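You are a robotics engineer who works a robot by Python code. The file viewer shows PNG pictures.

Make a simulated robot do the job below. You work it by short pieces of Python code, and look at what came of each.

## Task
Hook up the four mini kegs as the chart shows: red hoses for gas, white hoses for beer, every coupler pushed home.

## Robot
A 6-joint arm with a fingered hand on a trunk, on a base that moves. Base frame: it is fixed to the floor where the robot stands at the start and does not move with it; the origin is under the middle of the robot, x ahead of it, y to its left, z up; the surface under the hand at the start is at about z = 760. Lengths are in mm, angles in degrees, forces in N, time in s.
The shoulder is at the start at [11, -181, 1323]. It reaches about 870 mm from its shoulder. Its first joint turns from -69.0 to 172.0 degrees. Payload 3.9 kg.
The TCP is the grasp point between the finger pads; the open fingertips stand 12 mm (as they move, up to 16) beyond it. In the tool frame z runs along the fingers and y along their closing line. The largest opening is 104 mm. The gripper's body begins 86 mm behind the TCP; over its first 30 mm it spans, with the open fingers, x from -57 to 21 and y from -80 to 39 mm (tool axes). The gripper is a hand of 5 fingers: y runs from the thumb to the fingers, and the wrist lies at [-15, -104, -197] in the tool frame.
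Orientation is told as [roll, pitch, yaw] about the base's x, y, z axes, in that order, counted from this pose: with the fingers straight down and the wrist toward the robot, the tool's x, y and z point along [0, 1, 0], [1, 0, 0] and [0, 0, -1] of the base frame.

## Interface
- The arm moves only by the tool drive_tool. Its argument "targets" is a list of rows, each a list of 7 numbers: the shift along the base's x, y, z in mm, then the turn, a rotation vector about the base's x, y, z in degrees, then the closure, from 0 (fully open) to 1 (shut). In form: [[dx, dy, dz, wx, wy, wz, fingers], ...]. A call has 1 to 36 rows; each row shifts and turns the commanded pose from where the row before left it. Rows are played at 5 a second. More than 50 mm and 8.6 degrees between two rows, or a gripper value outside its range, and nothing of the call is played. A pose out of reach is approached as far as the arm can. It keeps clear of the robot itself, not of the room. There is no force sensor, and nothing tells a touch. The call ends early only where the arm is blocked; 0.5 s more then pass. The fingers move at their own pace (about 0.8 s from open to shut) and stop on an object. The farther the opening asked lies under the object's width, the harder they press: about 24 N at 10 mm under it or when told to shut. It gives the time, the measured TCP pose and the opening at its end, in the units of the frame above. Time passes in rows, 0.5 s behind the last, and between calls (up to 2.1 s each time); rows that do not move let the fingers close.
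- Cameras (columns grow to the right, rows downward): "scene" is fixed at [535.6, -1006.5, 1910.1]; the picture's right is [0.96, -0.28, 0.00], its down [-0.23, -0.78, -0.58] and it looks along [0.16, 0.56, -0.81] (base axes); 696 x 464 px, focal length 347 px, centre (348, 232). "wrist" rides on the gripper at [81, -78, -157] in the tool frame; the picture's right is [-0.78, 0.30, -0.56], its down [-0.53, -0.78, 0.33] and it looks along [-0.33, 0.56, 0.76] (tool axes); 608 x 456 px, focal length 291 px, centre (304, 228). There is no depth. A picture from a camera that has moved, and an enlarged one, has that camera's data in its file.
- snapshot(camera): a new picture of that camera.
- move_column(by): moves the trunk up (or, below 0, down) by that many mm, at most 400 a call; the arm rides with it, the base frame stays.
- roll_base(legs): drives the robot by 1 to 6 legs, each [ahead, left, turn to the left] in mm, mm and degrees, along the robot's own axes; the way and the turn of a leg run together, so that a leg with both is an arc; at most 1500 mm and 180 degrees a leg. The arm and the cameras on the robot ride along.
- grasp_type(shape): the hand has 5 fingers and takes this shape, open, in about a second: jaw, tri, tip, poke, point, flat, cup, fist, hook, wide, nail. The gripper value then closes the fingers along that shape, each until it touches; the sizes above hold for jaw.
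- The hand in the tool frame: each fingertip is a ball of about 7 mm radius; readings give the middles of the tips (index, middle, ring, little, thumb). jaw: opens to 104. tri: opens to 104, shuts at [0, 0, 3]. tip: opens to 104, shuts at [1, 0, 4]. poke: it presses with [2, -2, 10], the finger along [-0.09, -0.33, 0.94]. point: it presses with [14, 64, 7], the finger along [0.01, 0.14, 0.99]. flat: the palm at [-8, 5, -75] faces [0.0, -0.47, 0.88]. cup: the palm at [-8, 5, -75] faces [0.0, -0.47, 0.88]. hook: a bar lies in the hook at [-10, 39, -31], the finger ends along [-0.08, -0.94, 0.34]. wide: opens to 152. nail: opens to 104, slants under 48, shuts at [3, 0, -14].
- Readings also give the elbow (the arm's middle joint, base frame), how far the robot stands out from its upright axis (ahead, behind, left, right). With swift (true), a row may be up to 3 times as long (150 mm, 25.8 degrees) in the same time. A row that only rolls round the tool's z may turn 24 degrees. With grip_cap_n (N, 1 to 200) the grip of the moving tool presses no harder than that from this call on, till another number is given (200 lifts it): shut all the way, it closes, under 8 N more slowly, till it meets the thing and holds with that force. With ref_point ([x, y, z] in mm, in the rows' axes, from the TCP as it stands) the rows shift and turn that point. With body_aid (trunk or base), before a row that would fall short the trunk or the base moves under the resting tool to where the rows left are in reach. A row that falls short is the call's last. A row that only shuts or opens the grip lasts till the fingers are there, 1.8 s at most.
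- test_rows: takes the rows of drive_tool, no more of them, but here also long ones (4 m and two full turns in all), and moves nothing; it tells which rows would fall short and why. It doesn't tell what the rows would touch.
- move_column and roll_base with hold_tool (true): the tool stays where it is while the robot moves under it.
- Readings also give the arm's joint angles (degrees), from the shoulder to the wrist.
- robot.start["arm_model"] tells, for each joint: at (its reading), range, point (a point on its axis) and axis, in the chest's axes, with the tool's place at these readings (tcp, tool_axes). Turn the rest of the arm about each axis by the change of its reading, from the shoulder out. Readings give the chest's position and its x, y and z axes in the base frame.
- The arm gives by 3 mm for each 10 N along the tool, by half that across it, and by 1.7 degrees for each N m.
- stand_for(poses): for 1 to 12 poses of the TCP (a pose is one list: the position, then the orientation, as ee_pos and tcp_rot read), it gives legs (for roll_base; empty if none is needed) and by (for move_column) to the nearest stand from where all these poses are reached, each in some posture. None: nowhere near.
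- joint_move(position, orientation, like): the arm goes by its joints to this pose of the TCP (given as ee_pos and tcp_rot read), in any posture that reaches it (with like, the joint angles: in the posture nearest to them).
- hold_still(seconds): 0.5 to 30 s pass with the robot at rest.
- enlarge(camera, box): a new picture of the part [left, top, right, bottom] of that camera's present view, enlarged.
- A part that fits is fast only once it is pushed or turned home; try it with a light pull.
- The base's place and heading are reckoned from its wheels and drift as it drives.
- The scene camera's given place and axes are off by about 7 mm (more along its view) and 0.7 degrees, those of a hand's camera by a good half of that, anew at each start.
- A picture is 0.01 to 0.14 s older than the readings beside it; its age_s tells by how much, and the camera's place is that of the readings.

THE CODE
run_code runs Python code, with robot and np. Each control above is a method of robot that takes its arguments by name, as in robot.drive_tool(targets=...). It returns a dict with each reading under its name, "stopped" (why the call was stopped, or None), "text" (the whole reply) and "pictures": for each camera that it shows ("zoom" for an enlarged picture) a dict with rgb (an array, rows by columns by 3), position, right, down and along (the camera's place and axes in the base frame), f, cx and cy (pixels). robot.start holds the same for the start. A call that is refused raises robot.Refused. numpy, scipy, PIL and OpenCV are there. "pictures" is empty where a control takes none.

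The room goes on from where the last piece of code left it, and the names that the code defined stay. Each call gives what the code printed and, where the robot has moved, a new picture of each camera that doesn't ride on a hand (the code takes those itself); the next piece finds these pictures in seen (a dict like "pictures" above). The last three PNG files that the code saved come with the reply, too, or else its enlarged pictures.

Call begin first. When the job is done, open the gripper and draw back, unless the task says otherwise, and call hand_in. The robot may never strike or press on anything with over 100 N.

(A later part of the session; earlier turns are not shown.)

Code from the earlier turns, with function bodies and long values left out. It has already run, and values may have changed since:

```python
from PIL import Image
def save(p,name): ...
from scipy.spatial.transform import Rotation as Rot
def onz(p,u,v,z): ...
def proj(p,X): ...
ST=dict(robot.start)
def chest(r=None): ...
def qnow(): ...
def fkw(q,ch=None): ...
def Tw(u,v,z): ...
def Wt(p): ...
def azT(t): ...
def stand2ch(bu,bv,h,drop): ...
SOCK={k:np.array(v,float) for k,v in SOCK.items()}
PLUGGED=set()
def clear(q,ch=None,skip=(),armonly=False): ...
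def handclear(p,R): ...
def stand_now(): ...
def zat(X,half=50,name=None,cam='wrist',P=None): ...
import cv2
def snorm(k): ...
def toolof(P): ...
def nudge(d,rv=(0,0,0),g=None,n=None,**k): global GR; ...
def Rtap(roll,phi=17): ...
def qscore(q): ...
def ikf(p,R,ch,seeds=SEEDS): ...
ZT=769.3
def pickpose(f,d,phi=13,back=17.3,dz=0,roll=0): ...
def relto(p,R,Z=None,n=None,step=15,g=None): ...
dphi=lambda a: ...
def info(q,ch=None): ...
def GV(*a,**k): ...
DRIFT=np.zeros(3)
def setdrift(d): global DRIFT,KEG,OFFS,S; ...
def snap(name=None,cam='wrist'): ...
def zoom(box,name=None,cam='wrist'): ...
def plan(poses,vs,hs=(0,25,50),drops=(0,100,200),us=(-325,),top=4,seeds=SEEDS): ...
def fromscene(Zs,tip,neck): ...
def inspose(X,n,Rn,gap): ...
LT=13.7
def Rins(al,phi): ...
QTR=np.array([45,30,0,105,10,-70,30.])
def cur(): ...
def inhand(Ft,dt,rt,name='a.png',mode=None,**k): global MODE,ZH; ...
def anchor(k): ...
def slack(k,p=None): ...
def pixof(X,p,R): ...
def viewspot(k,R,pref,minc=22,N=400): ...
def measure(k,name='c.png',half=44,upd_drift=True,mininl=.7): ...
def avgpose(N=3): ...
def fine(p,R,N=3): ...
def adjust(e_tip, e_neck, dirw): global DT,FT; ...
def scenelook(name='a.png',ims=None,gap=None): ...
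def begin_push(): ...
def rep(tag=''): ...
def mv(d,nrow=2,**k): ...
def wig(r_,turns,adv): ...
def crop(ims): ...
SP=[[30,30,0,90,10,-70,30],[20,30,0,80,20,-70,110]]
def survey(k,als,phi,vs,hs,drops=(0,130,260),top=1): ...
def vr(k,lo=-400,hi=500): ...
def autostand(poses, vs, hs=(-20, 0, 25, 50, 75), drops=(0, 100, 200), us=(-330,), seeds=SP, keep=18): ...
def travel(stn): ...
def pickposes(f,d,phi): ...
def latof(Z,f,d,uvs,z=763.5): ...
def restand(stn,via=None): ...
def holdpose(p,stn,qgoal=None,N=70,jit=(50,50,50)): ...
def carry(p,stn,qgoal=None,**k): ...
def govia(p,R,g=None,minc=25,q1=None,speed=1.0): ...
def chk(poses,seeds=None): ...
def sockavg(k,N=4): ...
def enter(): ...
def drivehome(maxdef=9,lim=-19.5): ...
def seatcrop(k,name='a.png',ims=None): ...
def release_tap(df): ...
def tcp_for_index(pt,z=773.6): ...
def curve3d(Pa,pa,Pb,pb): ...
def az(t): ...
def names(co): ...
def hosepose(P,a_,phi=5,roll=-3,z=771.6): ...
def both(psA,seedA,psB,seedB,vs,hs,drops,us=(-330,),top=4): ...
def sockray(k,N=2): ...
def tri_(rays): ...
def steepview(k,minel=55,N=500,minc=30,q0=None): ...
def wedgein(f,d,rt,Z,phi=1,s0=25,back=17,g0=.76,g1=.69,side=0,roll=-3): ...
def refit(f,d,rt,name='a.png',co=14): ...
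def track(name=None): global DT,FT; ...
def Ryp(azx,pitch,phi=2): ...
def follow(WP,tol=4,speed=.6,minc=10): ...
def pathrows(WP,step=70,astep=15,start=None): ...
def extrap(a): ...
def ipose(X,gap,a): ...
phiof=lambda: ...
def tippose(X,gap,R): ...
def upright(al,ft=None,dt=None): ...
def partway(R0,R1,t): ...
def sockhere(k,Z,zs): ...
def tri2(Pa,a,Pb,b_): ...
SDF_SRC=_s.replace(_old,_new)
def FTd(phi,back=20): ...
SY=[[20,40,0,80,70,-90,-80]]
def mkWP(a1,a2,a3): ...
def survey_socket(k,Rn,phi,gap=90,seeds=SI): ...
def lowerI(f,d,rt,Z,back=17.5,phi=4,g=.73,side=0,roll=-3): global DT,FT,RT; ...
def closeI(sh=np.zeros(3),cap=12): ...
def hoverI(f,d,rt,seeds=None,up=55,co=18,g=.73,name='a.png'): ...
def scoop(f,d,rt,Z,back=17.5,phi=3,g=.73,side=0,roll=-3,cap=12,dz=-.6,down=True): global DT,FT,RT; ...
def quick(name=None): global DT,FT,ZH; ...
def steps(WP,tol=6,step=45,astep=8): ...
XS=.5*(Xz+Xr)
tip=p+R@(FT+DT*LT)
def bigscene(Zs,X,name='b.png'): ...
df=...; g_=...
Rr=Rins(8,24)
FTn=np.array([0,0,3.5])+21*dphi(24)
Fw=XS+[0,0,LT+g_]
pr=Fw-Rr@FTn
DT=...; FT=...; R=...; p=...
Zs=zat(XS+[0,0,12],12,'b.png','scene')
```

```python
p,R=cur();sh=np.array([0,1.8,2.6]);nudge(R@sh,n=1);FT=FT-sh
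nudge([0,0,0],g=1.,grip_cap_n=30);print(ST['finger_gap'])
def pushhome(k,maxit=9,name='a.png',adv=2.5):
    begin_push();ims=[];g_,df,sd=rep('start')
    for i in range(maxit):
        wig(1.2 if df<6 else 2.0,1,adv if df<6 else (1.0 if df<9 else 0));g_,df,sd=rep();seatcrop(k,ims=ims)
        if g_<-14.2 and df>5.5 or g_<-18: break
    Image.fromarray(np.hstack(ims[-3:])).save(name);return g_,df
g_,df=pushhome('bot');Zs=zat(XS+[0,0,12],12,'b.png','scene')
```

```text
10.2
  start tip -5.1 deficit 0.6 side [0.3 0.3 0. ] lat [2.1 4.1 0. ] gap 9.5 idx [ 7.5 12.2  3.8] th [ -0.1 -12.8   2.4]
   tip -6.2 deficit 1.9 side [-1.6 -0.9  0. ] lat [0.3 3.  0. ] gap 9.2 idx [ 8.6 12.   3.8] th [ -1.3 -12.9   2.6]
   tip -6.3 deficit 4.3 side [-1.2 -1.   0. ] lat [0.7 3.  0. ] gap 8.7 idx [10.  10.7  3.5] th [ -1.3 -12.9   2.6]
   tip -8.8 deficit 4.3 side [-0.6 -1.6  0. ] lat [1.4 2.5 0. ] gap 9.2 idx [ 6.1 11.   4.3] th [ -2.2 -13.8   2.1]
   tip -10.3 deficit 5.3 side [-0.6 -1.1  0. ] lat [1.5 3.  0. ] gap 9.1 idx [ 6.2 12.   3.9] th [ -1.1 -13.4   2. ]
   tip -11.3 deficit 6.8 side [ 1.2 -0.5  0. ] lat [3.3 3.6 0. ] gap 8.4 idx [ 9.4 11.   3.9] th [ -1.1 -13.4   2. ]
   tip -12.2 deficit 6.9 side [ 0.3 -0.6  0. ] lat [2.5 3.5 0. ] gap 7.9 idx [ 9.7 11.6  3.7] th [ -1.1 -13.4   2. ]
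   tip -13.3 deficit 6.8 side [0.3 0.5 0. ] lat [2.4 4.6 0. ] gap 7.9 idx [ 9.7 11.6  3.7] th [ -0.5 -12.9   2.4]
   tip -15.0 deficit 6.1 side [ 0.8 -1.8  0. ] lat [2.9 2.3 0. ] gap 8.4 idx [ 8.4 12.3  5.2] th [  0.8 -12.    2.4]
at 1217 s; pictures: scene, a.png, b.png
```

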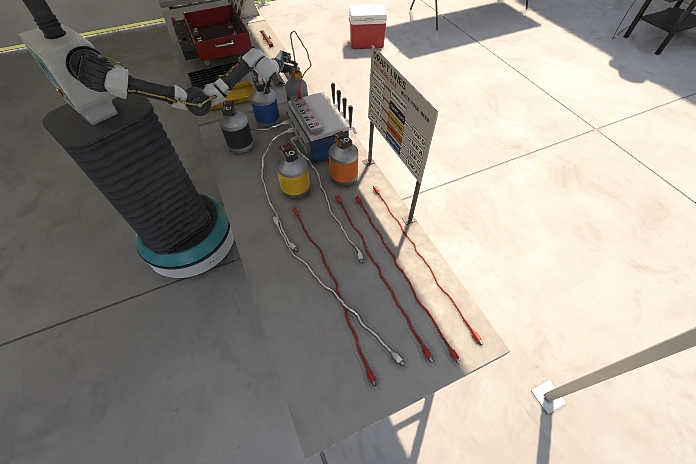

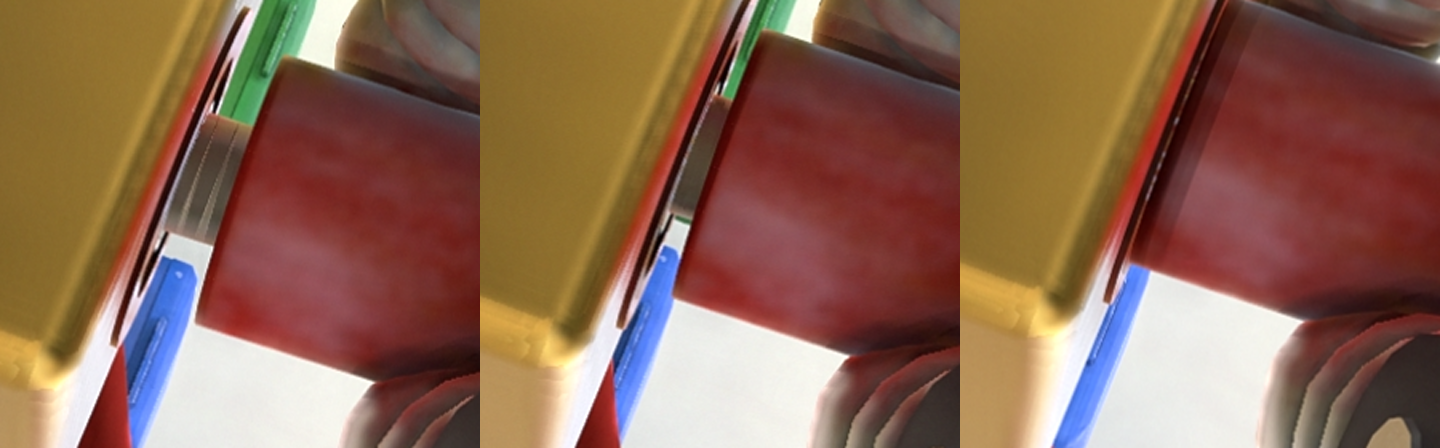

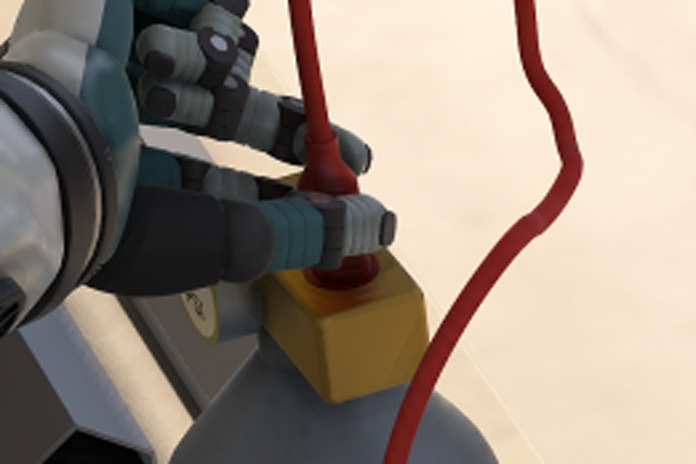

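```python
mv([0,0,df-.5],3);nudge([0,0,0],g=.72,n=3)
PLUGGED.add('bot');w=azT(188)
nudge(w*35+[0,0,12],n=3);nudge(w*30+[0,0,25],n=2)
seatcrop('bot','a.png');Zs=zat(XS+[0,0,12],12,'b.png','scene');Zs2=zoom([235,10,355,170],'c.png','scene')
```

```text
at 1222 s; pictures: scene, a.png, b.png, c.png
```

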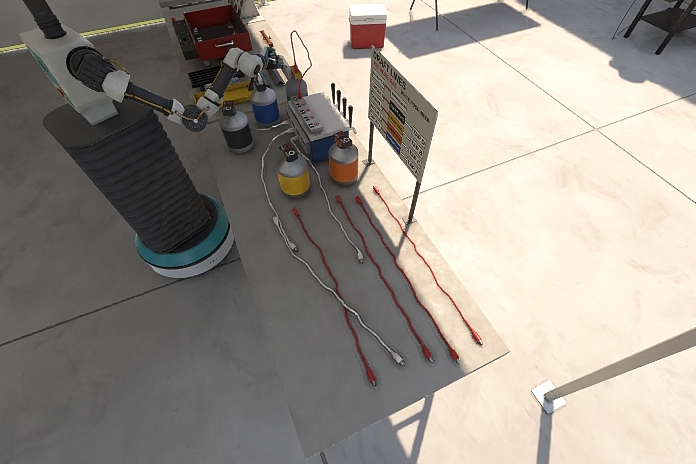

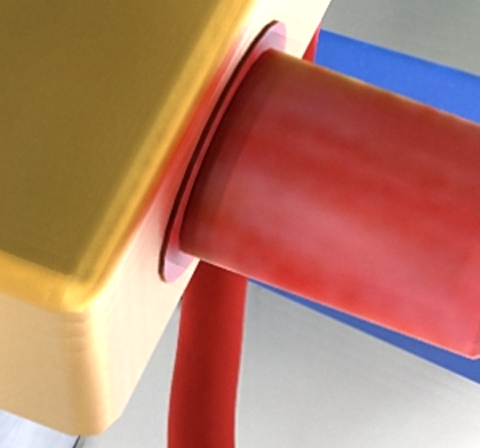

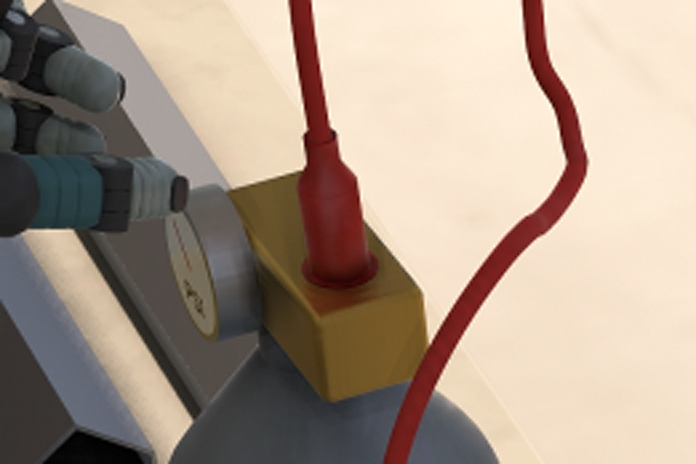

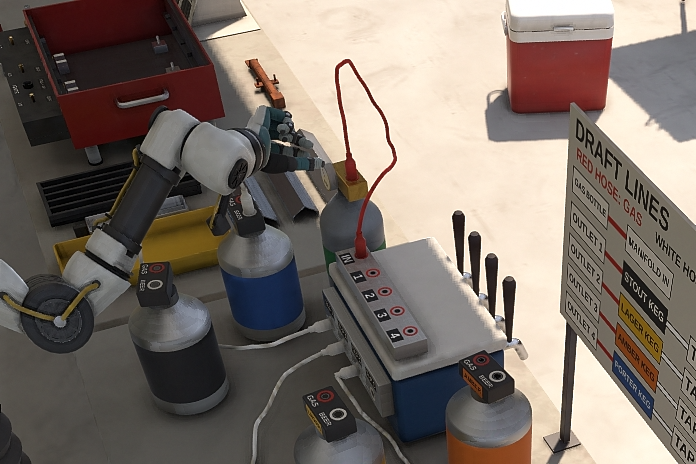

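```python
SDF_SRC=SDF_SRC.replace("    for k in skip:","    for k,(lo,hi) in LOOPS.items(): D[k]=sdbox(Q,lo,hi)\n    for k in skip:");LOOPS={'loop1':([480,365,1060],[600,540,1340])};exec(SDF_SRC)
nudge(azT(188)*70+[0,0,60],n=3);GV(*fkw(QTR),q1=QTR)
Zs=zoom([245,180,335,270],'a.png','scene')
n=snorm('D')
for roll in (15,30,45):
    Rr=Rtap(roll,4);p=SOCK['D']-Rr@FTd(4);print(roll,handclear(p,Rr),handclear(p+n*70,Rr)[:1])
    o=plan([(p,Rr),(p+n*70,Rr)],vs=(200,300,400),hs=(30,45,55),drops=(0,50),us=(-330,),seeds=SP[1:],top=2)
```

```text
t 1226.8 pos [653.2, 488.5, 1252.1] rot [17.6, -41.3, 2.8] gap 28.2 q [45.9, 29.2, 0.0, 105.0, 9.4, -70.8, 29.4] base [-98.0, 503.0, 32.4] stop None
15 [(6, 'box', 15), (34, 'man', 7), (36, 'plC', 8)] [(36, 'kegl', 5)]
   (20.0, 20, (89, 'kegs', 15), (-330, 300, 55, 0), [[14, 46, 58, 25, -90, 125], [-9, 54, 85, 38, -93, 144]])
   (19.8, 20, (88, 'kegs', 15), (-330, 400, 45, 0), [[26, 42, 45, 16, -84, 111], [-1, 49, 77, 31, -91, 128]])
30 [(8, 'box', 9), (33, 'kegl', 6), (34, 'man', 7)] [(20, 'kegl', 5)]
   (23.8, 24, (86, 'kegl', 17), (-330, 200, 55, 0), [[19, 43, 59, 33, -87, 127], [-1, 48, 85, 41, -89, 144]])
   (23.7, 24, (84, 'kegl', 17), (-330, 300, 45, 0), [[27, 39, 50, 27, -85, 114], [5, 45, 80, 38, -89, 131]])
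45 [(10, 'box', 9), (19, 'kegl', 4), (34, 'man', 7)] [(7, 'kegl', 5)]
   (18.7, 23, (38, 'kegl', 17), (-330, 200, 55, 0), [[10, 50, 63, 55, -75, 126], [-13, 59, 88, 62, -67, 145]])
   (18.0, 24, (37, 'kegl', 17), (-330, 200, 45, 50), [[28, 40, 64, 41, -89, 121], [9, 46, 89, 49, -89, 137]])
at 1227 s; pictures: scene, a.png
```

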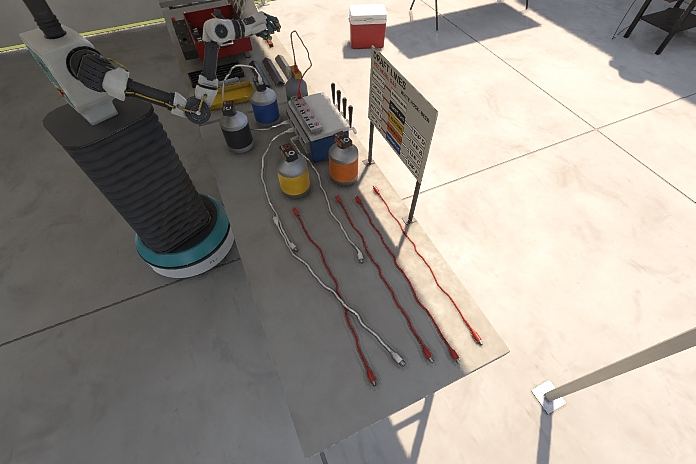

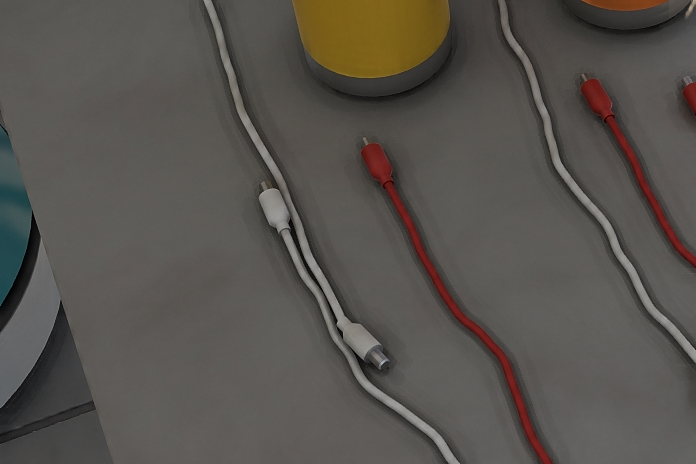

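```python
fw2,dw2=fromscene(Zs,(263,182),(285,230))
print([np.round(Wt(onz(Zs,*uv,764))[:2]).tolist() for uv in [(210,10),(235,80),(250,130),(280,185),(300,235),(320,280)]])
ps=pickposes(fw2,dw2,3)+[(Tw(200,60,785),Ryp(85,0,3)),(Tw(290,185,790),Ryp(65,0,3))]
o=plan(ps,(150,200,250,300,350),(10,20,30,40),(0,60),(-330,),5,SP)
```

```text
scene plug [ 171.4 -108.9  769.3] 91.4 54
[[187.0, 114.0], [183.0, 26.0], [178.0, -33.0], [183.0, -100.0], [182.0, -156.0], [183.0, -204.0]]
hand [(31, 'table', 8), (98, 'kegl', 15), (277, 'kega', 15)]
   (-5.5, -5, (48, 'kegs', 15), (-330, 300, 20, 0), [[-21, 50, 79, 45, -22, 17], [-45, 73, 86, 20, -7, 69], [-6, 24, 91, 8, -51, 33], [20, 3, 65, -24, -57, 54]])
   (-5.7, -6, (48, 'kegs', 15), (-330, 350, 10, 0), [[1, 43, 66, 59, -35, -16], [-8, 57, 79, 64, -36, -3], [4, 20, 84, 13, -51, 16], [25, -1, 56, -24, -51, 46]])
   (-6.1, -6, (49, 'kegs', 15), (-330, 350, 10, 60), [[-7, 52, 81, 57, -35, 0], [-22, 74, 90, 68, -27, 14], [3, 24, 96, 15, -61, 21], [25, -1, 72, -21, -63, 40]])
   (-7.6, -8, (48, 'kegs', 15), (-330, 250, 20, 0), [[-21, 45, 85, 31, -27, 27], [-41, 69, 94, 19, -17, 66], [-3, 16, 92, 0, -54, 32], [22, -2, 60, -31, -56, 58]])
   (-9.6, -10, (48, 'kegs', 15), (-330, 350, 20, 0), [[-20, 54, 71, 67, -20, -2], [-46, 77, 81, 53, -2, 39], [-9, 32, 90, 15, -46, 34], [17, 9, 67, -17, -56, 52]])
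at 1227 s; pictures: none, as the robot has not moved
```

```python
for P_,a_ in (((240,170),75),((260,190),70),((280,190),85)):
    print(P_,[(lambda ch,q:None if q is None else (round(qscore(q)),clear(q,ch,skip=('table',))[:2]))(stand2ch(*s_),ikf(Tw(*P_,795),Ryp(a_,0,3),stand2ch(*s_),SP)) for s_ in ((-330,340,8,30),(-330,320,26,0),(-330,300,45,0))])
dr0=DRIFT.copy();travel((-330,340,8,30))
fw2,dw2,Z=hoverI(fw2,dw2,5.0,g=.9);Z2=snap('b.png')
```

```text
(240, 170) [(-7, (41, 'kegl')), (18, (41, 'kegl')), (40, (41, 'kegl'))]
(260, 190) [(-12, (51, 'kegl')), (13, (51, 'kegl')), (43, (51, 'kegl'))]
(280, 190) [(-6, (44, 'kegl')), (19, (44, 'kegl')), (41, (44, 'kegl'))]
stand (-326, 512, 24.2, 0.0) None
t 1228.9 pos [646.2, 485.5, 1336.5] rot [18.4, -42.4, 2.2] gap 28.2 q [45.9, 28.7, 0.0, 105.2, 9.0, -71.1, 29.2] base [-98.0, 503.0, 32.4] stop None
stand (-326, 333, 8.0, 0.0) None
stand (-326, 333, 8.0, 30.0) None
q[-5, 52, 0, 84, 54, -41, 2] T[172, -136, 826] det -0.54 d[-4, 93, -37] z[5, 5, -100] cl(86, 'table', 8)
t 1236.7 pos [487.1, -68.8, 825.1] rot [3.0, -3.0, 9.7] gap 9.0 q [-5.5, 51.5, 0.0, 85.2, 52.6, -40.8, 3.5] base [-71.8, 326.0, 16.2] stop None
plug [ 191.6 -115.   769.3] 96.1 score 0.43 tool [16.6 16.7 57.3]
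at 1237 s; pictures: scene, a.png, b.png
```

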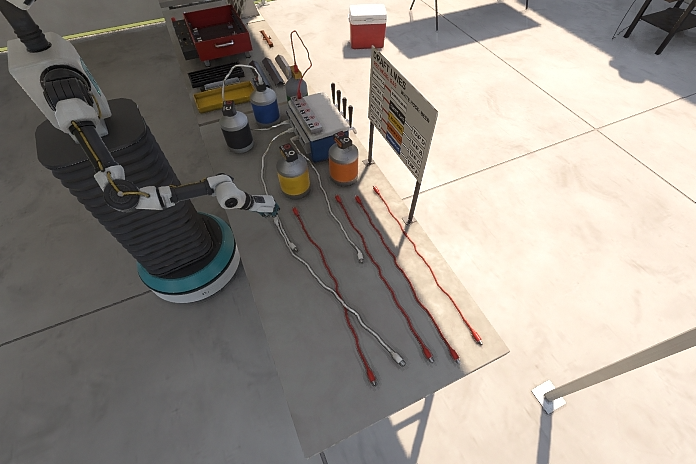

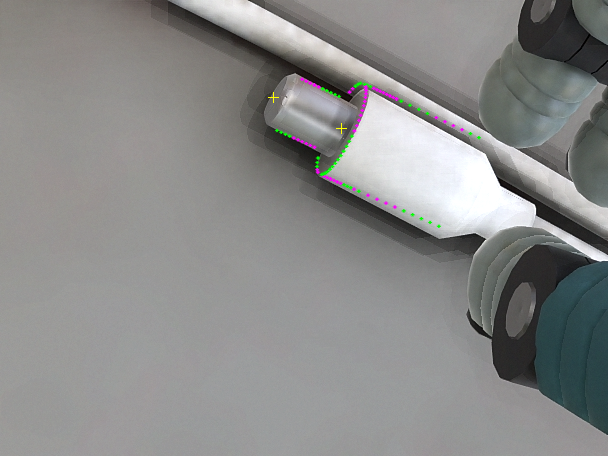

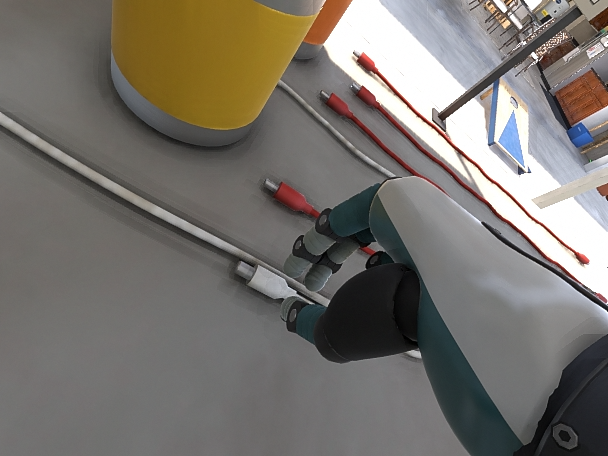

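```python
setdrift(DRIFT+(fw2-Tw(171.4,-108.9,ZT))*[1,1,0])
latof(Z2,fw2,dw2,[(230,250),(200,232),(160,212),(110,186)],764)
dw2=azT(93);rt_=np.cross(dw2,[0,0,1]);Rr=Ryp(93,0,3);p0_=fw2+dw2*42-rt_*13;p0_[2]=773
print(handclear(p0_+rt_*42,Rr))
relto(p0_+[0,0,22],Rr,Z,g=.92);relto(p0_,Rr,step=10);print(toolof(snap())[0]-p0_)
nudge(rt_*42,n=5);nudge(-rt_*8,n=1);nudge([0,0,45]-dw2*40-rt_*15,g=.73,n=3)
fw2,dw2,Z=refit(fw2,dw2,5.0,'a.png',co=8);Z2=snap('b.png')
```

```text
s 21.9 left -13.2
s 48.8 left -16.2
s 80.6 left -17.0
s 117.0 left -18.5
[(31, 'kegl', 15), (35, 'table', 8), (232, 'kega', 15)]
[0.4 0.8 0.5]
plug [ 193.6 -112.3  769.3] 78.8 score 0.27 tool [-3.3 -4.7 48.7]
at 1243 s; pictures: scene, a.png, b.png
```

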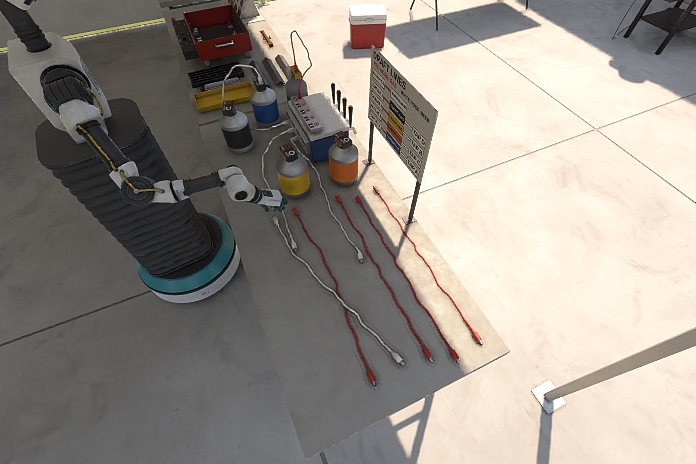

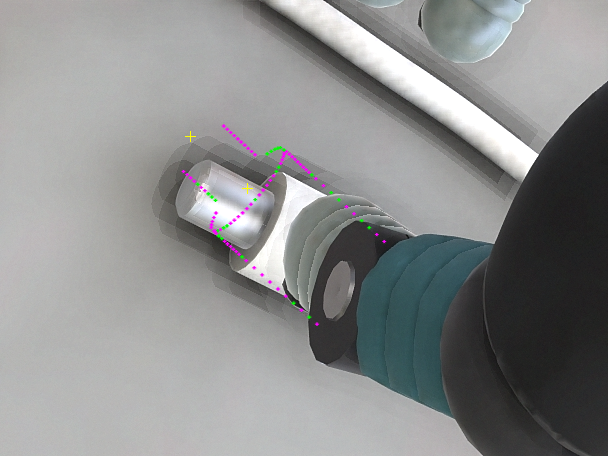

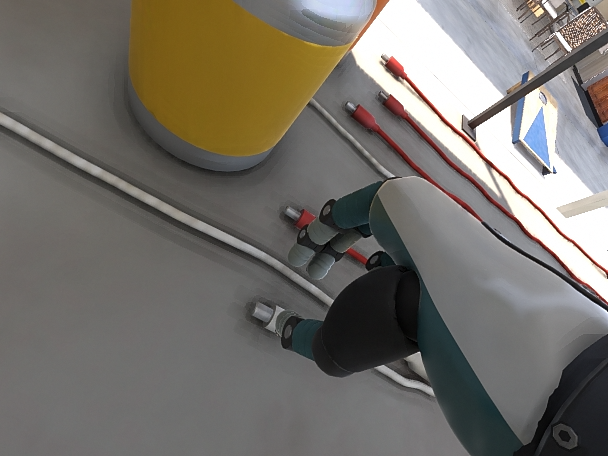

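```python
import inspect
print(stand_now(), cur())
```

```text
(-326, 333, 8.0, 30.0) (array([509.6, -40.2, 816.7]), array([[-0.2,  1. , -0. ],
       [ 1. ,  0.2,  0.1],
       [ 0.1, -0. , -1. ]]))
at 1243 s; pictures: none, as the robot has not moved
```

```python
print(Wt(cur()[0]))
```

```text
[ 198.1 -112.   816.7]
at 1243 s; pictures: none, as the robot has not moved
```

```python
p,R=cur()
nudge(-azT(92)*22+[0,0,0],n=2)
f0=Tw(189,-116,ZT);d0=azT(92)
Z=zat(f0-d0*10,110,'w.png')
fw2,dw2,Z=refit(f0,d0,5.0,'a.png',co=8)
```

```text
plug [ 189.3 -114.6  769.2] 93.1 score 0.63 tool [16.5 -8.8 48.2]
at 1244 s; pictures: scene, w.png, a.png
```

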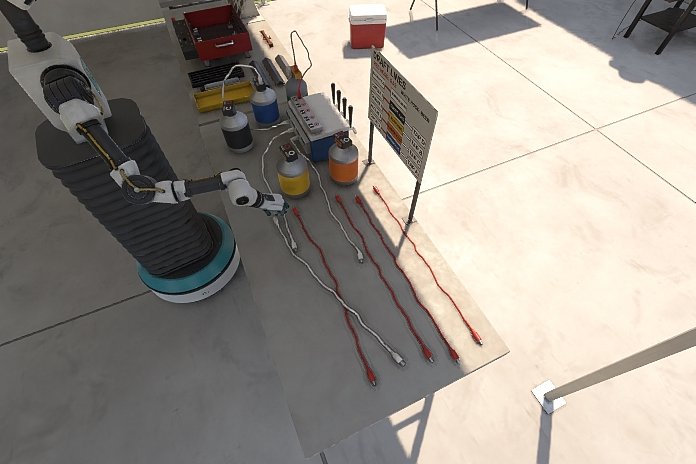

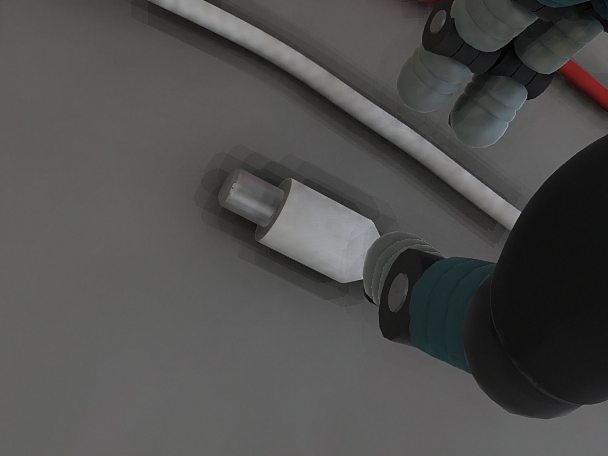

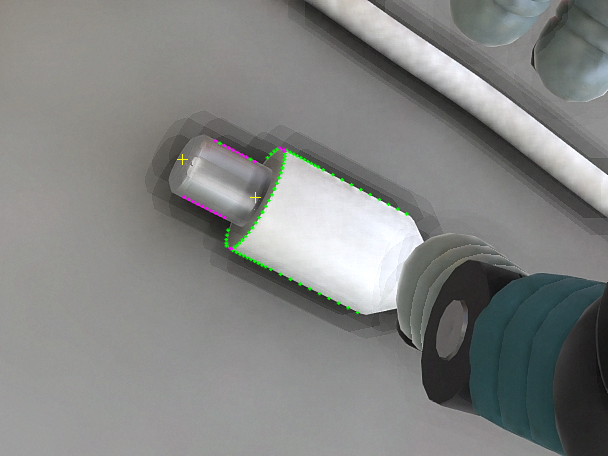

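```python
scoop(fw2,dw2,5.0,Z,g=.75,side=-2)
```

```text
plug [ 189.9 -115.9  769.1] 93.0 score 0.61 tool [16.1  2.2  6.2]
  fine [ 1.  -0.3 -2.6] [ 0.1  0.1 -0.2]
z 772.1 want 772.5069143020794
gaps [19.0, 19.0, 18.4, 18.4, 17.5]
t1252.1 quick F [15.2  0.9  6.1] phi 3.9 yaw -0.7 pinch [0.  1.  5.1] score 0.6 gap 17.5
at 1252 s; pictures: scene, a.png, b.png
```

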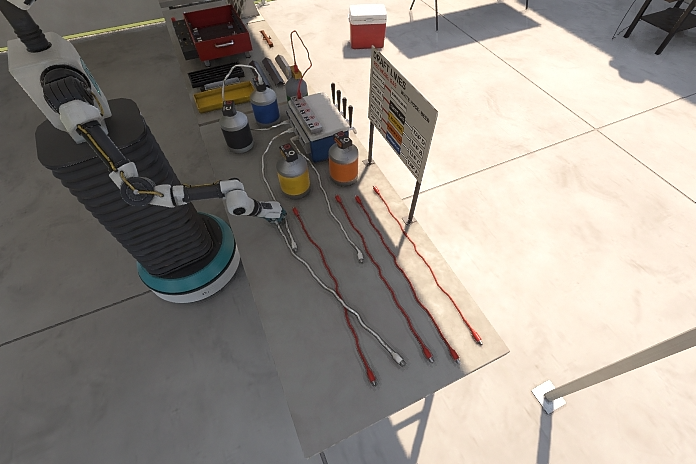

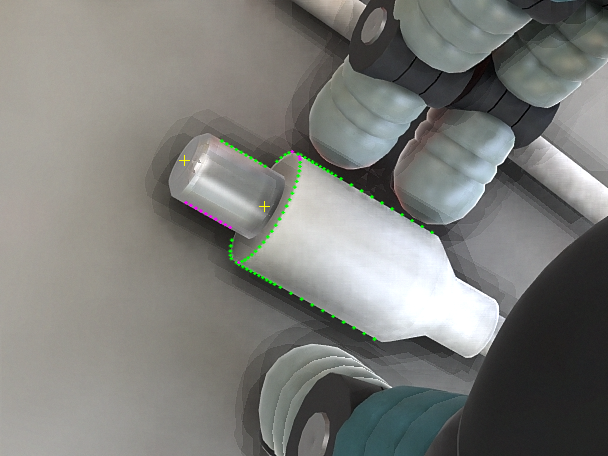

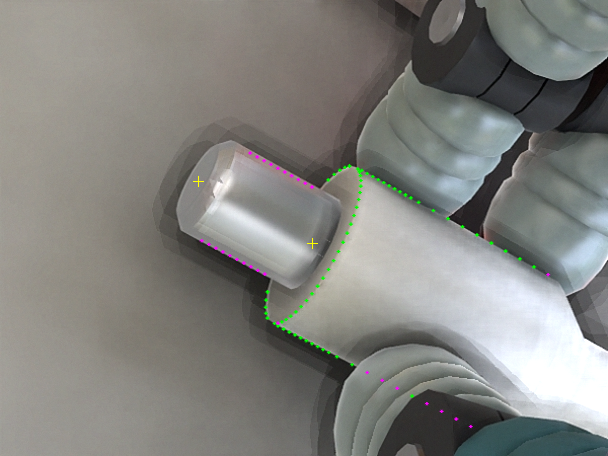

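```python
nudge([0,0,-3],n=1);nudge([0,0,0],g=.77)
p,R=cur();Z=zat(fw2-dw2*10,70)
fw2,dw2,Z=refit(fw2,dw2,5.0,'a.png',co=4)
pp,Rp=pickpose(fw2,dw2,3,17.5,-1.2,-3)
fine(pp,Rp,N=2);print(cur()[0][2],pp[2])
Z=zat(fw2-dw2*10,110,'w.png')
nudge([0,0,0],g=.8,grip_cap_n=12,n=1);nudge([0,0,0],g=1.);print(ST['finger_gap'],cur()[0][2])
for i in range(3):
    nudge([0,0,1.0],n=2);print(ST['finger_gap'],cur()[0][2])
quick('b.png')
```

```text
plug [ 191.4 -115.7  769.3] 94.1 score 0.6 tool [15.3  0.6  6.2]
  fine [ 1.9 -0.1 -2.5] [0.1 0.1 1.5]
773.2 771.9069143020794
17.8 771.8
17.5 772.0
17.1 771.9
17.1 773.5
t1258.2 quick F [15.9  1.5  4.3] phi 3.3 yaw 1.4 pinch [0.  1.1 3.4] score 0.58 gap 17.1
at 1258 s; pictures: scene, a.png, w.png, b.png
```

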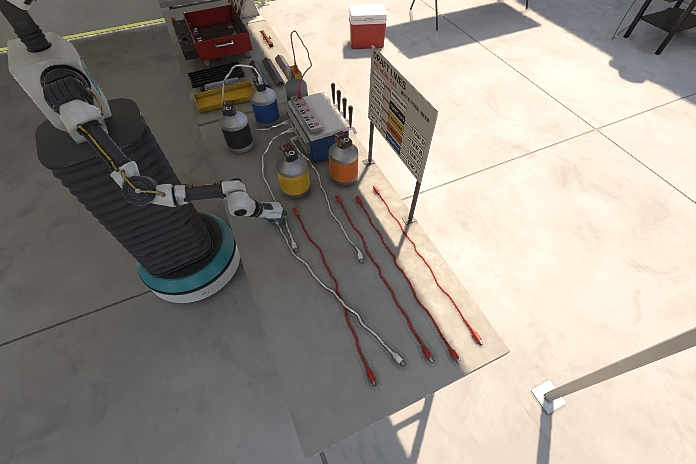

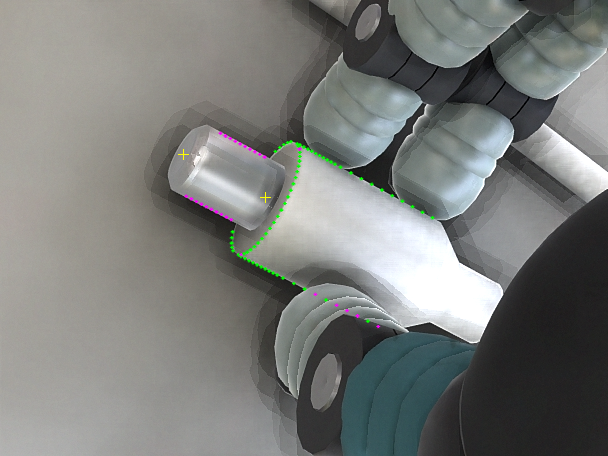

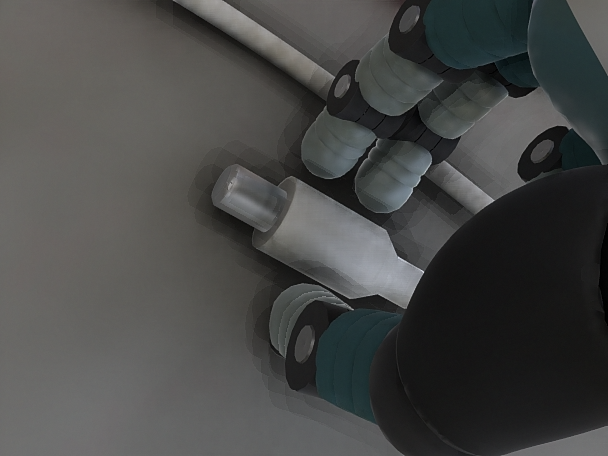

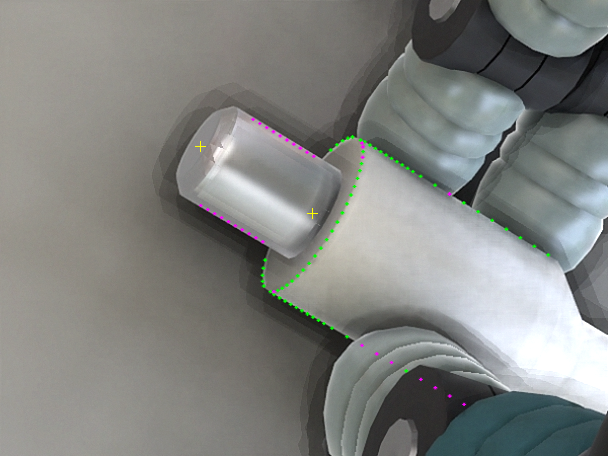

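```python
for i in range(5):
    nudge([0,0,1.0],n=2);print(ST['finger_gap'],cur()[0][2])
quick('b.png');print(ST['text'][-900:])
```

```text
17.1 775.0
17.1 776.0
16.9 777.3
16.9 778.3
15.1 778.5
t1261.6 quick F [16.1  2.2  4.9] phi 3.6 yaw 2.6 pinch [0.  1.4 3.8] score 0.6 gap 15.1
clock: 1261.6
ee_pos: [507.4, -62.5, 778.5]
tcp_rot: [3.0, -3.1, 12.5]
finger_gap: 15.1
shape: tri
fingertips: [[9.4, 15.1, 4.0], [-9.0, 13.7, 3.5], [-25.2, -5.0, -65.3], [-36.6, -4.8, -70.4], [1.0, -11.5, 2.4]]
joint angles: [5.7, 42.9, 0.0, 70.8, 55.7, -42.2, -14.8]
elbow: [100.2, -46.9, 1056.9]
joints allow a turn about the tool's z of: [130.0, -40.0]
trunk travel left (down, up): [-395.0, 62.0]
robot x, y, heading: [-71.8, 326.0, 16.2]
stands out: [500.0, 290.0, 287.0, 606.0]
chest position: [-99.2, 314.4, 1293.5]
chest axes: [[0.9599, 0.2801, -0.0113], [-0.2801, 0.96, 0.004], [0.012, -0.0006, 0.9999]]
at 1262 s; pictures: scene, b.png
```

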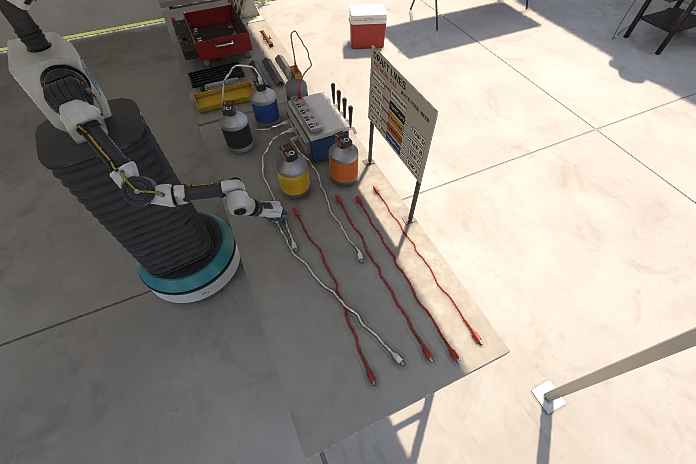

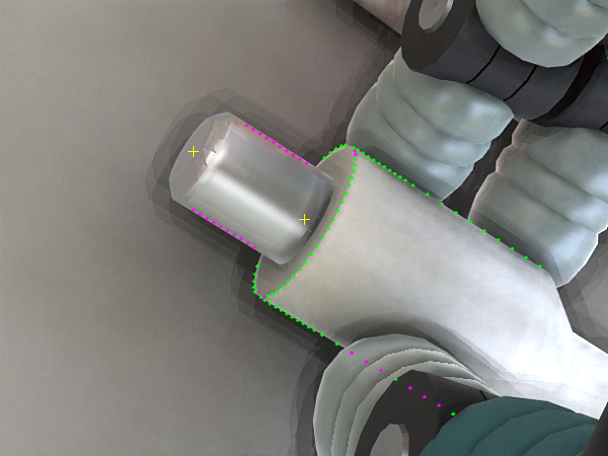

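```python
for i in range(3):
    nudge([0,0,1.0],n=2);print(ST['finger_gap'],cur()[0][2],ST['fingertips'][0],ST['fingertips'][1],ST['fingertips'][4])
quick('b.png')
```

```text
15.0 779.2 [9.4, 15.1, 4.0] [-9.0, 13.7, 3.5] [1.0, -11.5, 2.4]
15.0 781.6 [9.4, 15.1, 4.0] [-9.0, 13.7, 3.5] [1.0, -11.5, 2.4]
15.0 782.1 [9.4, 15.1, 4.0] [-9.0, 13.7, 3.5] [1.0, -11.5, 2.4]
t1263.4 quick F [16.1  2.4  5.1] phi 3.7 yaw 2.9 pinch [0.  1.6 4.1] score 0.61 gap 15.0
at 1263 s; pictures: scene, b.png
```

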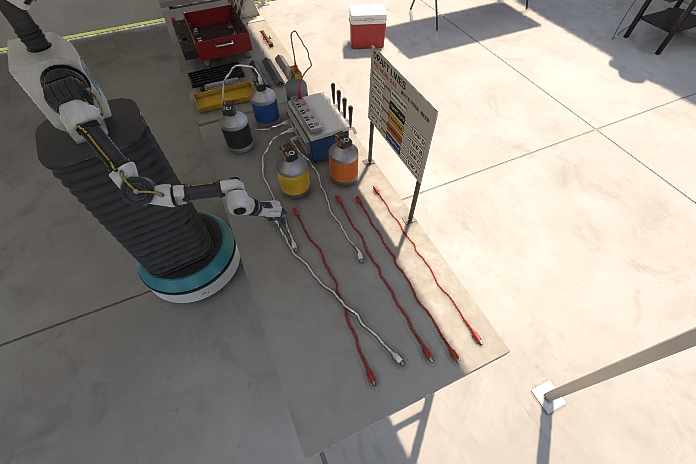

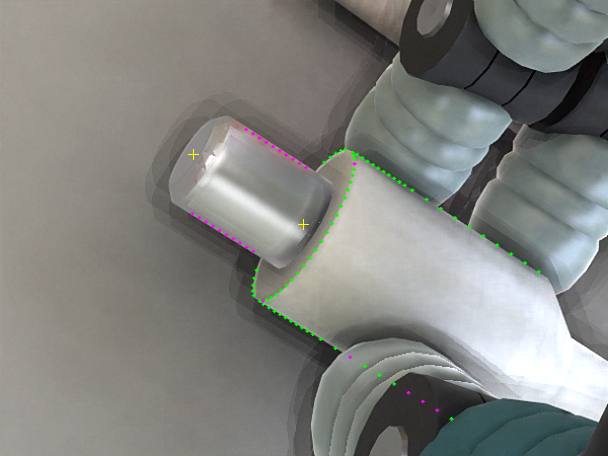

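```python
nudge([0,0,-4],n=1)
for cap in (16,22):
    nudge([0,0,0],g=1.,grip_cap_n=cap,n=2);print(cap,ST['finger_gap'],ST['fingertips'][0],ST['fingertips'][1],ST['fingertips'][4]);quick('b.png')
```

```text
16 14.3 [7.9, 14.4, 3.6] [-10.5, 12.3, 4.8] [1.0, -11.5, 2.4]
t1264.8 quick F [15.5  2.3  4.9] phi 3.0 yaw 3.4 pinch [0.  1.4 4.1] score 0.59 gap 14.3
22 13.0 [7.7, 14.6, 2.6] [-7.7, 12.5, 3.7] [1.0, -11.5, 2.4]
t1265.4 quick F [15.9  1.7  5. ] phi 2.8 yaw 1.5 pinch [0.  1.2 4.3] score 0.58 gap 13.0
at 1265 s; pictures: scene, b.png
```

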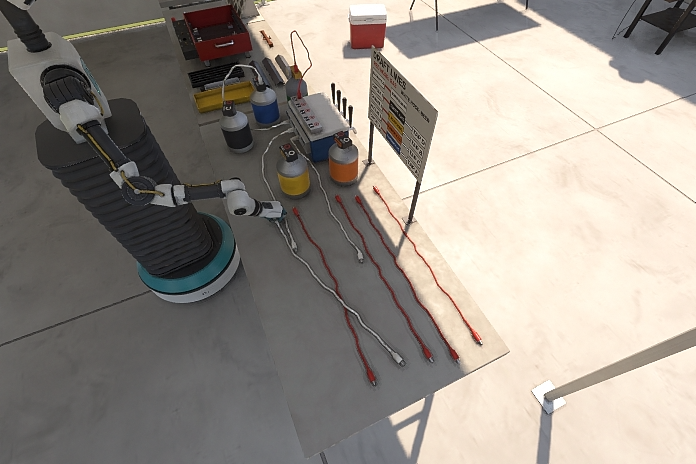

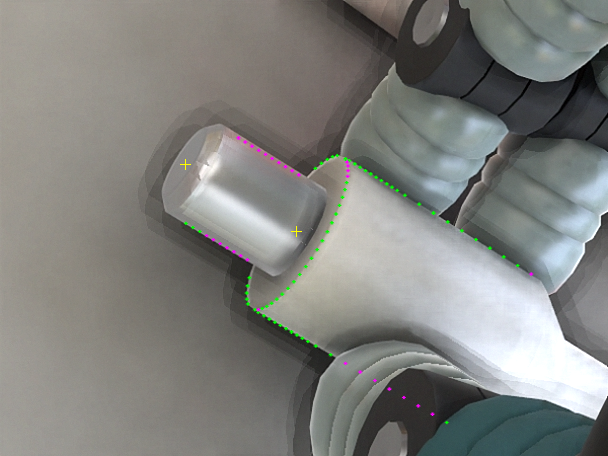

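```python
print(SDF_SRC)
Zs=zoom([200,90,400,290],'s.png','scene')
```

```text
    D['bottle']=np.minimum.reduce([sdcyl(Q,np.array([512,506]),62,925),np.linalg.norm(Q-[512,506,920],axis=1)-62,sdbox(Q,[498,443,982],[537,525,1018]),sdbox(Q,[479,488,982],[499,531,1024])])
    D['sign']=sdbox(Q,[650,-330,760],[690,90,1330])
    for k in PLUGGED:
        s=Wt(SOCK[k])
        D['pl'+k]=sdbox(P,s+[-45,-9,-9],s+[0,9,9]) if k in 'ABCD' else sdcyl(P,s[:2],9,s[2]+45)
    for k,(lo,hi) in LOOPS.items(): D[k]=sdbox(Q,lo,hi)
    for k in skip: D.pop(k,None)
    return D

at 1265 s; pictures: s.png
```

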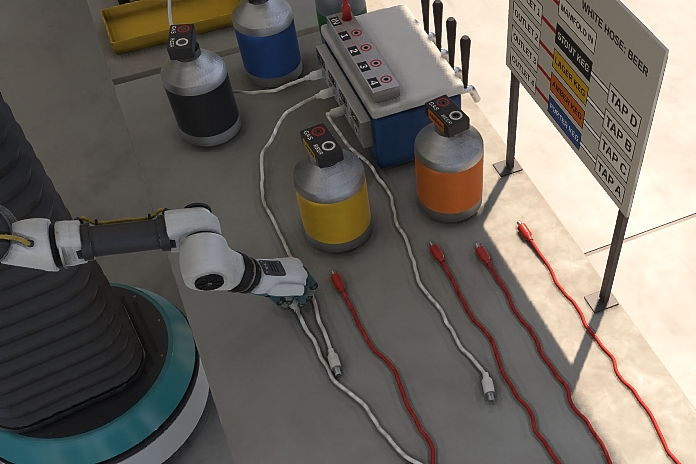

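```python
def chk2(poses,stn,seed=None):
    ch=stand2ch(*stn);q=qnow() if seed is None else seed
    for p,R in poses:
        q2=ikf(p,R,ch,[q]+SP+SY)
        print('  ',Wt(p).round(),None if q2 is None else (np.round(q2),round(qscore(q2)),clear(q2,ch,armonly=True),handclear(p,R)[:1]))
        if q2 is not None:q=q2
WPd=[(Tw(178,-60,786),Ryp(93,0,3)),(Tw(180,20,788),Ryp(88,0,3)),(Tw(190,70,790),Ryp(78,0,3)),(Tw(210,130,795),Ryp(55,0,3)),(Tw(245,170,800),Ryp(30,0,3))]
for stn in [stand_now(),(-330,320,26,0),(-330,300,45,0)]:
    print(stn);chk2(WPd,stn)
X=SOCK['D'];print(Wt(X));n=snorm('D')
for gap in (100,70,14,0):
    chk2([inspose(X,n,Rtap(30,4),gap)],(-330,300,45,0))
```

```text
(-326, 333, 8.0, 30.0)
   [178. -60. 786.] (array([ -0.,  38.,   0.,  86.,  39., -48.,   3.]), 36, (153, 'kegl', 15), [(48, 'table', 8)])
   [180.  20. 788.] (array([  0.,  25.,   0.,  93.,  20., -56.,  14.]), 33, (149, 'kegl', 17), [(38, 'kegl', 15)])
   [190.  70. 790.] (array([  4.,  13.,   0.,  93.,   2., -60.,  24.]), 15, (145, 'kegl', 17), [(38, 'kegl', 14)])
   [210. 130. 795.] (array([ 11.,  -2.,   0.,  84., -27., -66.,  49.]), -8, (82, 'kegs', 15), [(55, 'kegl', 14)])
   [245. 170. 800.] (array([ 24.,  -9.,   0.,  64., -44., -75.,  79.]), -18, (17, 'kegs', 15), [(61, 'kegs', 0)])
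(-330, 320, 26, 0)
   [178. -60. 786.] (array([-33.,  55.,   0.,  87.,  30., -21.,  43.]), 9, (152, 'table', 15), [(48, 'table', 8)])
   [180.  20. 788.] (array([-26.,  43.,   0.,  95.,  15., -37.,  50.]), 25, (145, 'kegl', 17), [(38, 'kegl', 15)])
   [190.  70. 790.] (array([-17.,  32.,   0.,  96.,   3., -51.,  55.]), 39, (144, 'kegl', 17), [(38, 'kegl', 14)])
   [210. 130. 795.] (array([ -3.,  15.,   0.,  90., -18., -68.,  69.]), 18, (97, 'kegs', 15), [(55, 'kegl', 14)])
   [245. 170. 800.] (array([ 13.,   7.,   0.,  73., -30., -81.,  89.]), 6, (24, 'kegs', 15), [(61, 'kegs', 0)])
(-330, 300, 45, 0)
   [178. -60. 786.] None
   [180.  20. 788.] (array([-65.,  65.,   0.,  90., -34., -25., 142.]), 0, (145, 'kegl', 17), [(38, 'kegl', 15)])
   [190.  70. 790.] (array([-50.,  53.,   0., 100.,  -9., -42., 109.]), 16, (142, 'table', 15), [(38, 'kegl', 14)])
   [210. 130. 795.] (array([-27.,  36.,   0., 101.,  -6., -72., 100.]), 37, (128, 'kegs', 16), [(55, 'kegl', 14)])
   [245. 170. 800.] (array([ -5.,  26.,   0.,  88., -11., -91., 107.]), 22, (36, 'kegs', 15), [(61, 'kegs', 0)])
[435.5 173.1 841.3]
   [306. 172. 846.] (array([ -2.,  48.,   0.,  86.,  41., -88., 133.]), 25, (87, 'kegl', 17), [(23, 'kegl', 5)])
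   [336. 172. 846.] (array([  7.,  45.,   0.,  77.,  38., -89., 126.]), 24, (84, 'kegl', 17), [(19, 'kegl', 5)])
   [392. 172. 846.] (array([ 26.,  40.,   0.,  52.,  28., -85., 112.]), 27, (82, 'kegl', 17), [(26, 'kegl', 6)])
   [406. 172. 846.] (array([ 32.,  39.,   0.,  43.,  25., -82., 109.]), 18, (85, 'kegl', 17), [(16, 'box', 9)])
at 1265 s; pictures: none, as the robot has not moved
```

```python
ok=steps(WPd[:3],tol=6,step=35,astep=6)
```

```text
t1266.6 quick F [16.   1.9  4.9] phi 2.7 yaw 1.6 pinch [0.  1.4 4.2] score 0.54 gap 13.0
t1267.8 quick F [15.8  2.1  5.1] phi 2.9 yaw 2.3 pinch [0.  1.5 4.3] score 0.56 gap 13.1
t1268.6 quick F [15.7  2.2  5.3] phi 2.8 yaw 2.2 pinch [0.  1.6 4.5] score 0.59 gap 13.1
at 1269 s; pictures: scene, t.png
```

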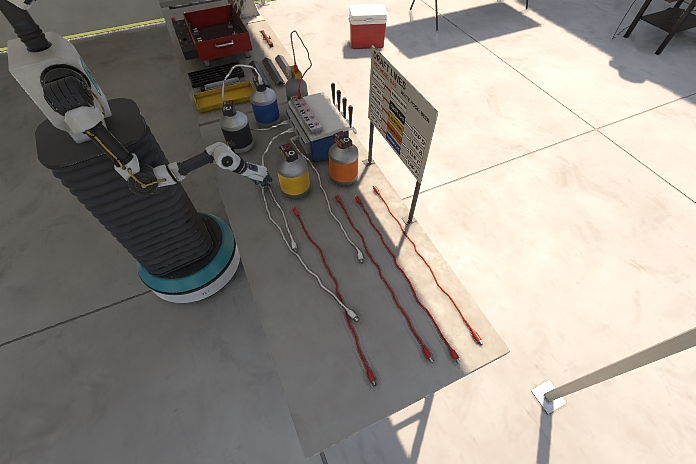

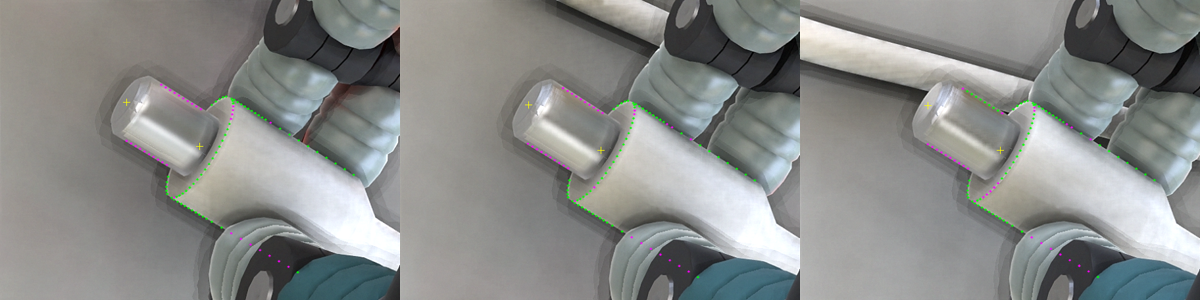

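```python
restand((-330,300,45,0));print(stand_now(),Wt(cur()[0]));quick('b.png')
ok=steps(WPd[3:],tol=6,step=30,astep=6)
```

```text
at new stand (array([-50.,  53.,   0., 100.,  -8., -43., 109.]), 16, (39, 'kegl', 14))
stand (-326, 333, 8.0, 0.0) None
stand (-334, 299, 44.1, 0.0) None
(-334, 299, 44.1, 0.0) [185.9  64.4 790.4]
t1276.6 quick F [16.   1.7  5.5] phi 3.8 yaw 2.0 pinch [0.  1.2 4.4] score 0.58 gap 11.7
t1278.7 quick F [15.9  1.7  5.5] phi 3.6 yaw 1.6 pinch [0.  1.2 4.4] score 0.56 gap 11.7
t1281.1 quick F [17.9  1.4  5.3] phi 4.4 yaw -2.0 pinch [0.  2.  3.9] score 0.61 gap 11.8
at 1281 s; pictures: scene, b.png, t.png
```

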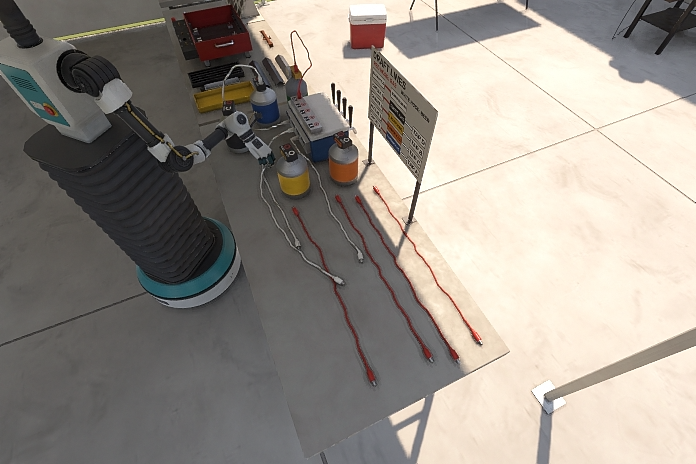

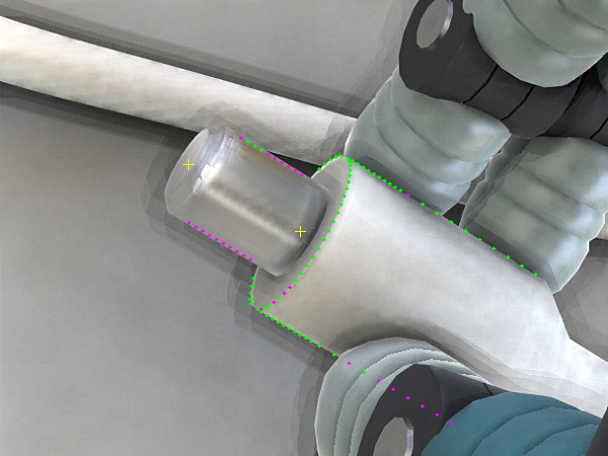

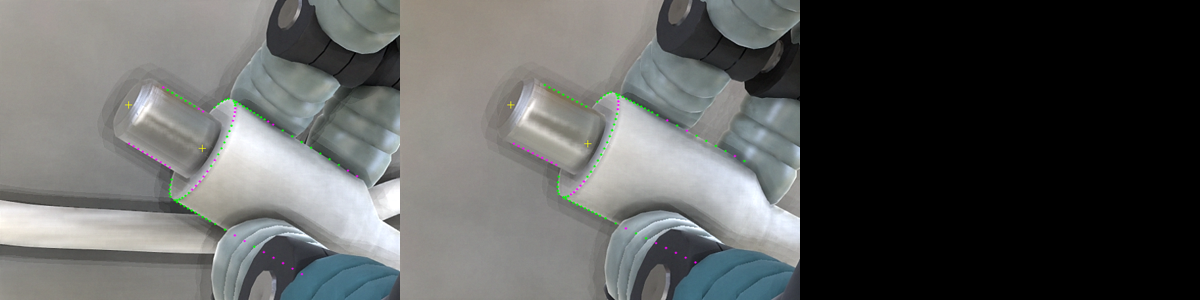

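```python
print(ST['fingertips'],LT,DRIFT)
save(snap(),'w.png')
```

```text
[[10.0, 14.7, 4.3], [-9.2, 11.1, 2.1], [-25.2, -5.0, -65.3], [-36.6, -4.8, -70.4], [2.0, -11.3, 2.0]] 13.7 [11.5 11.2  0. ]
at 1281 s; pictures: w.png
```

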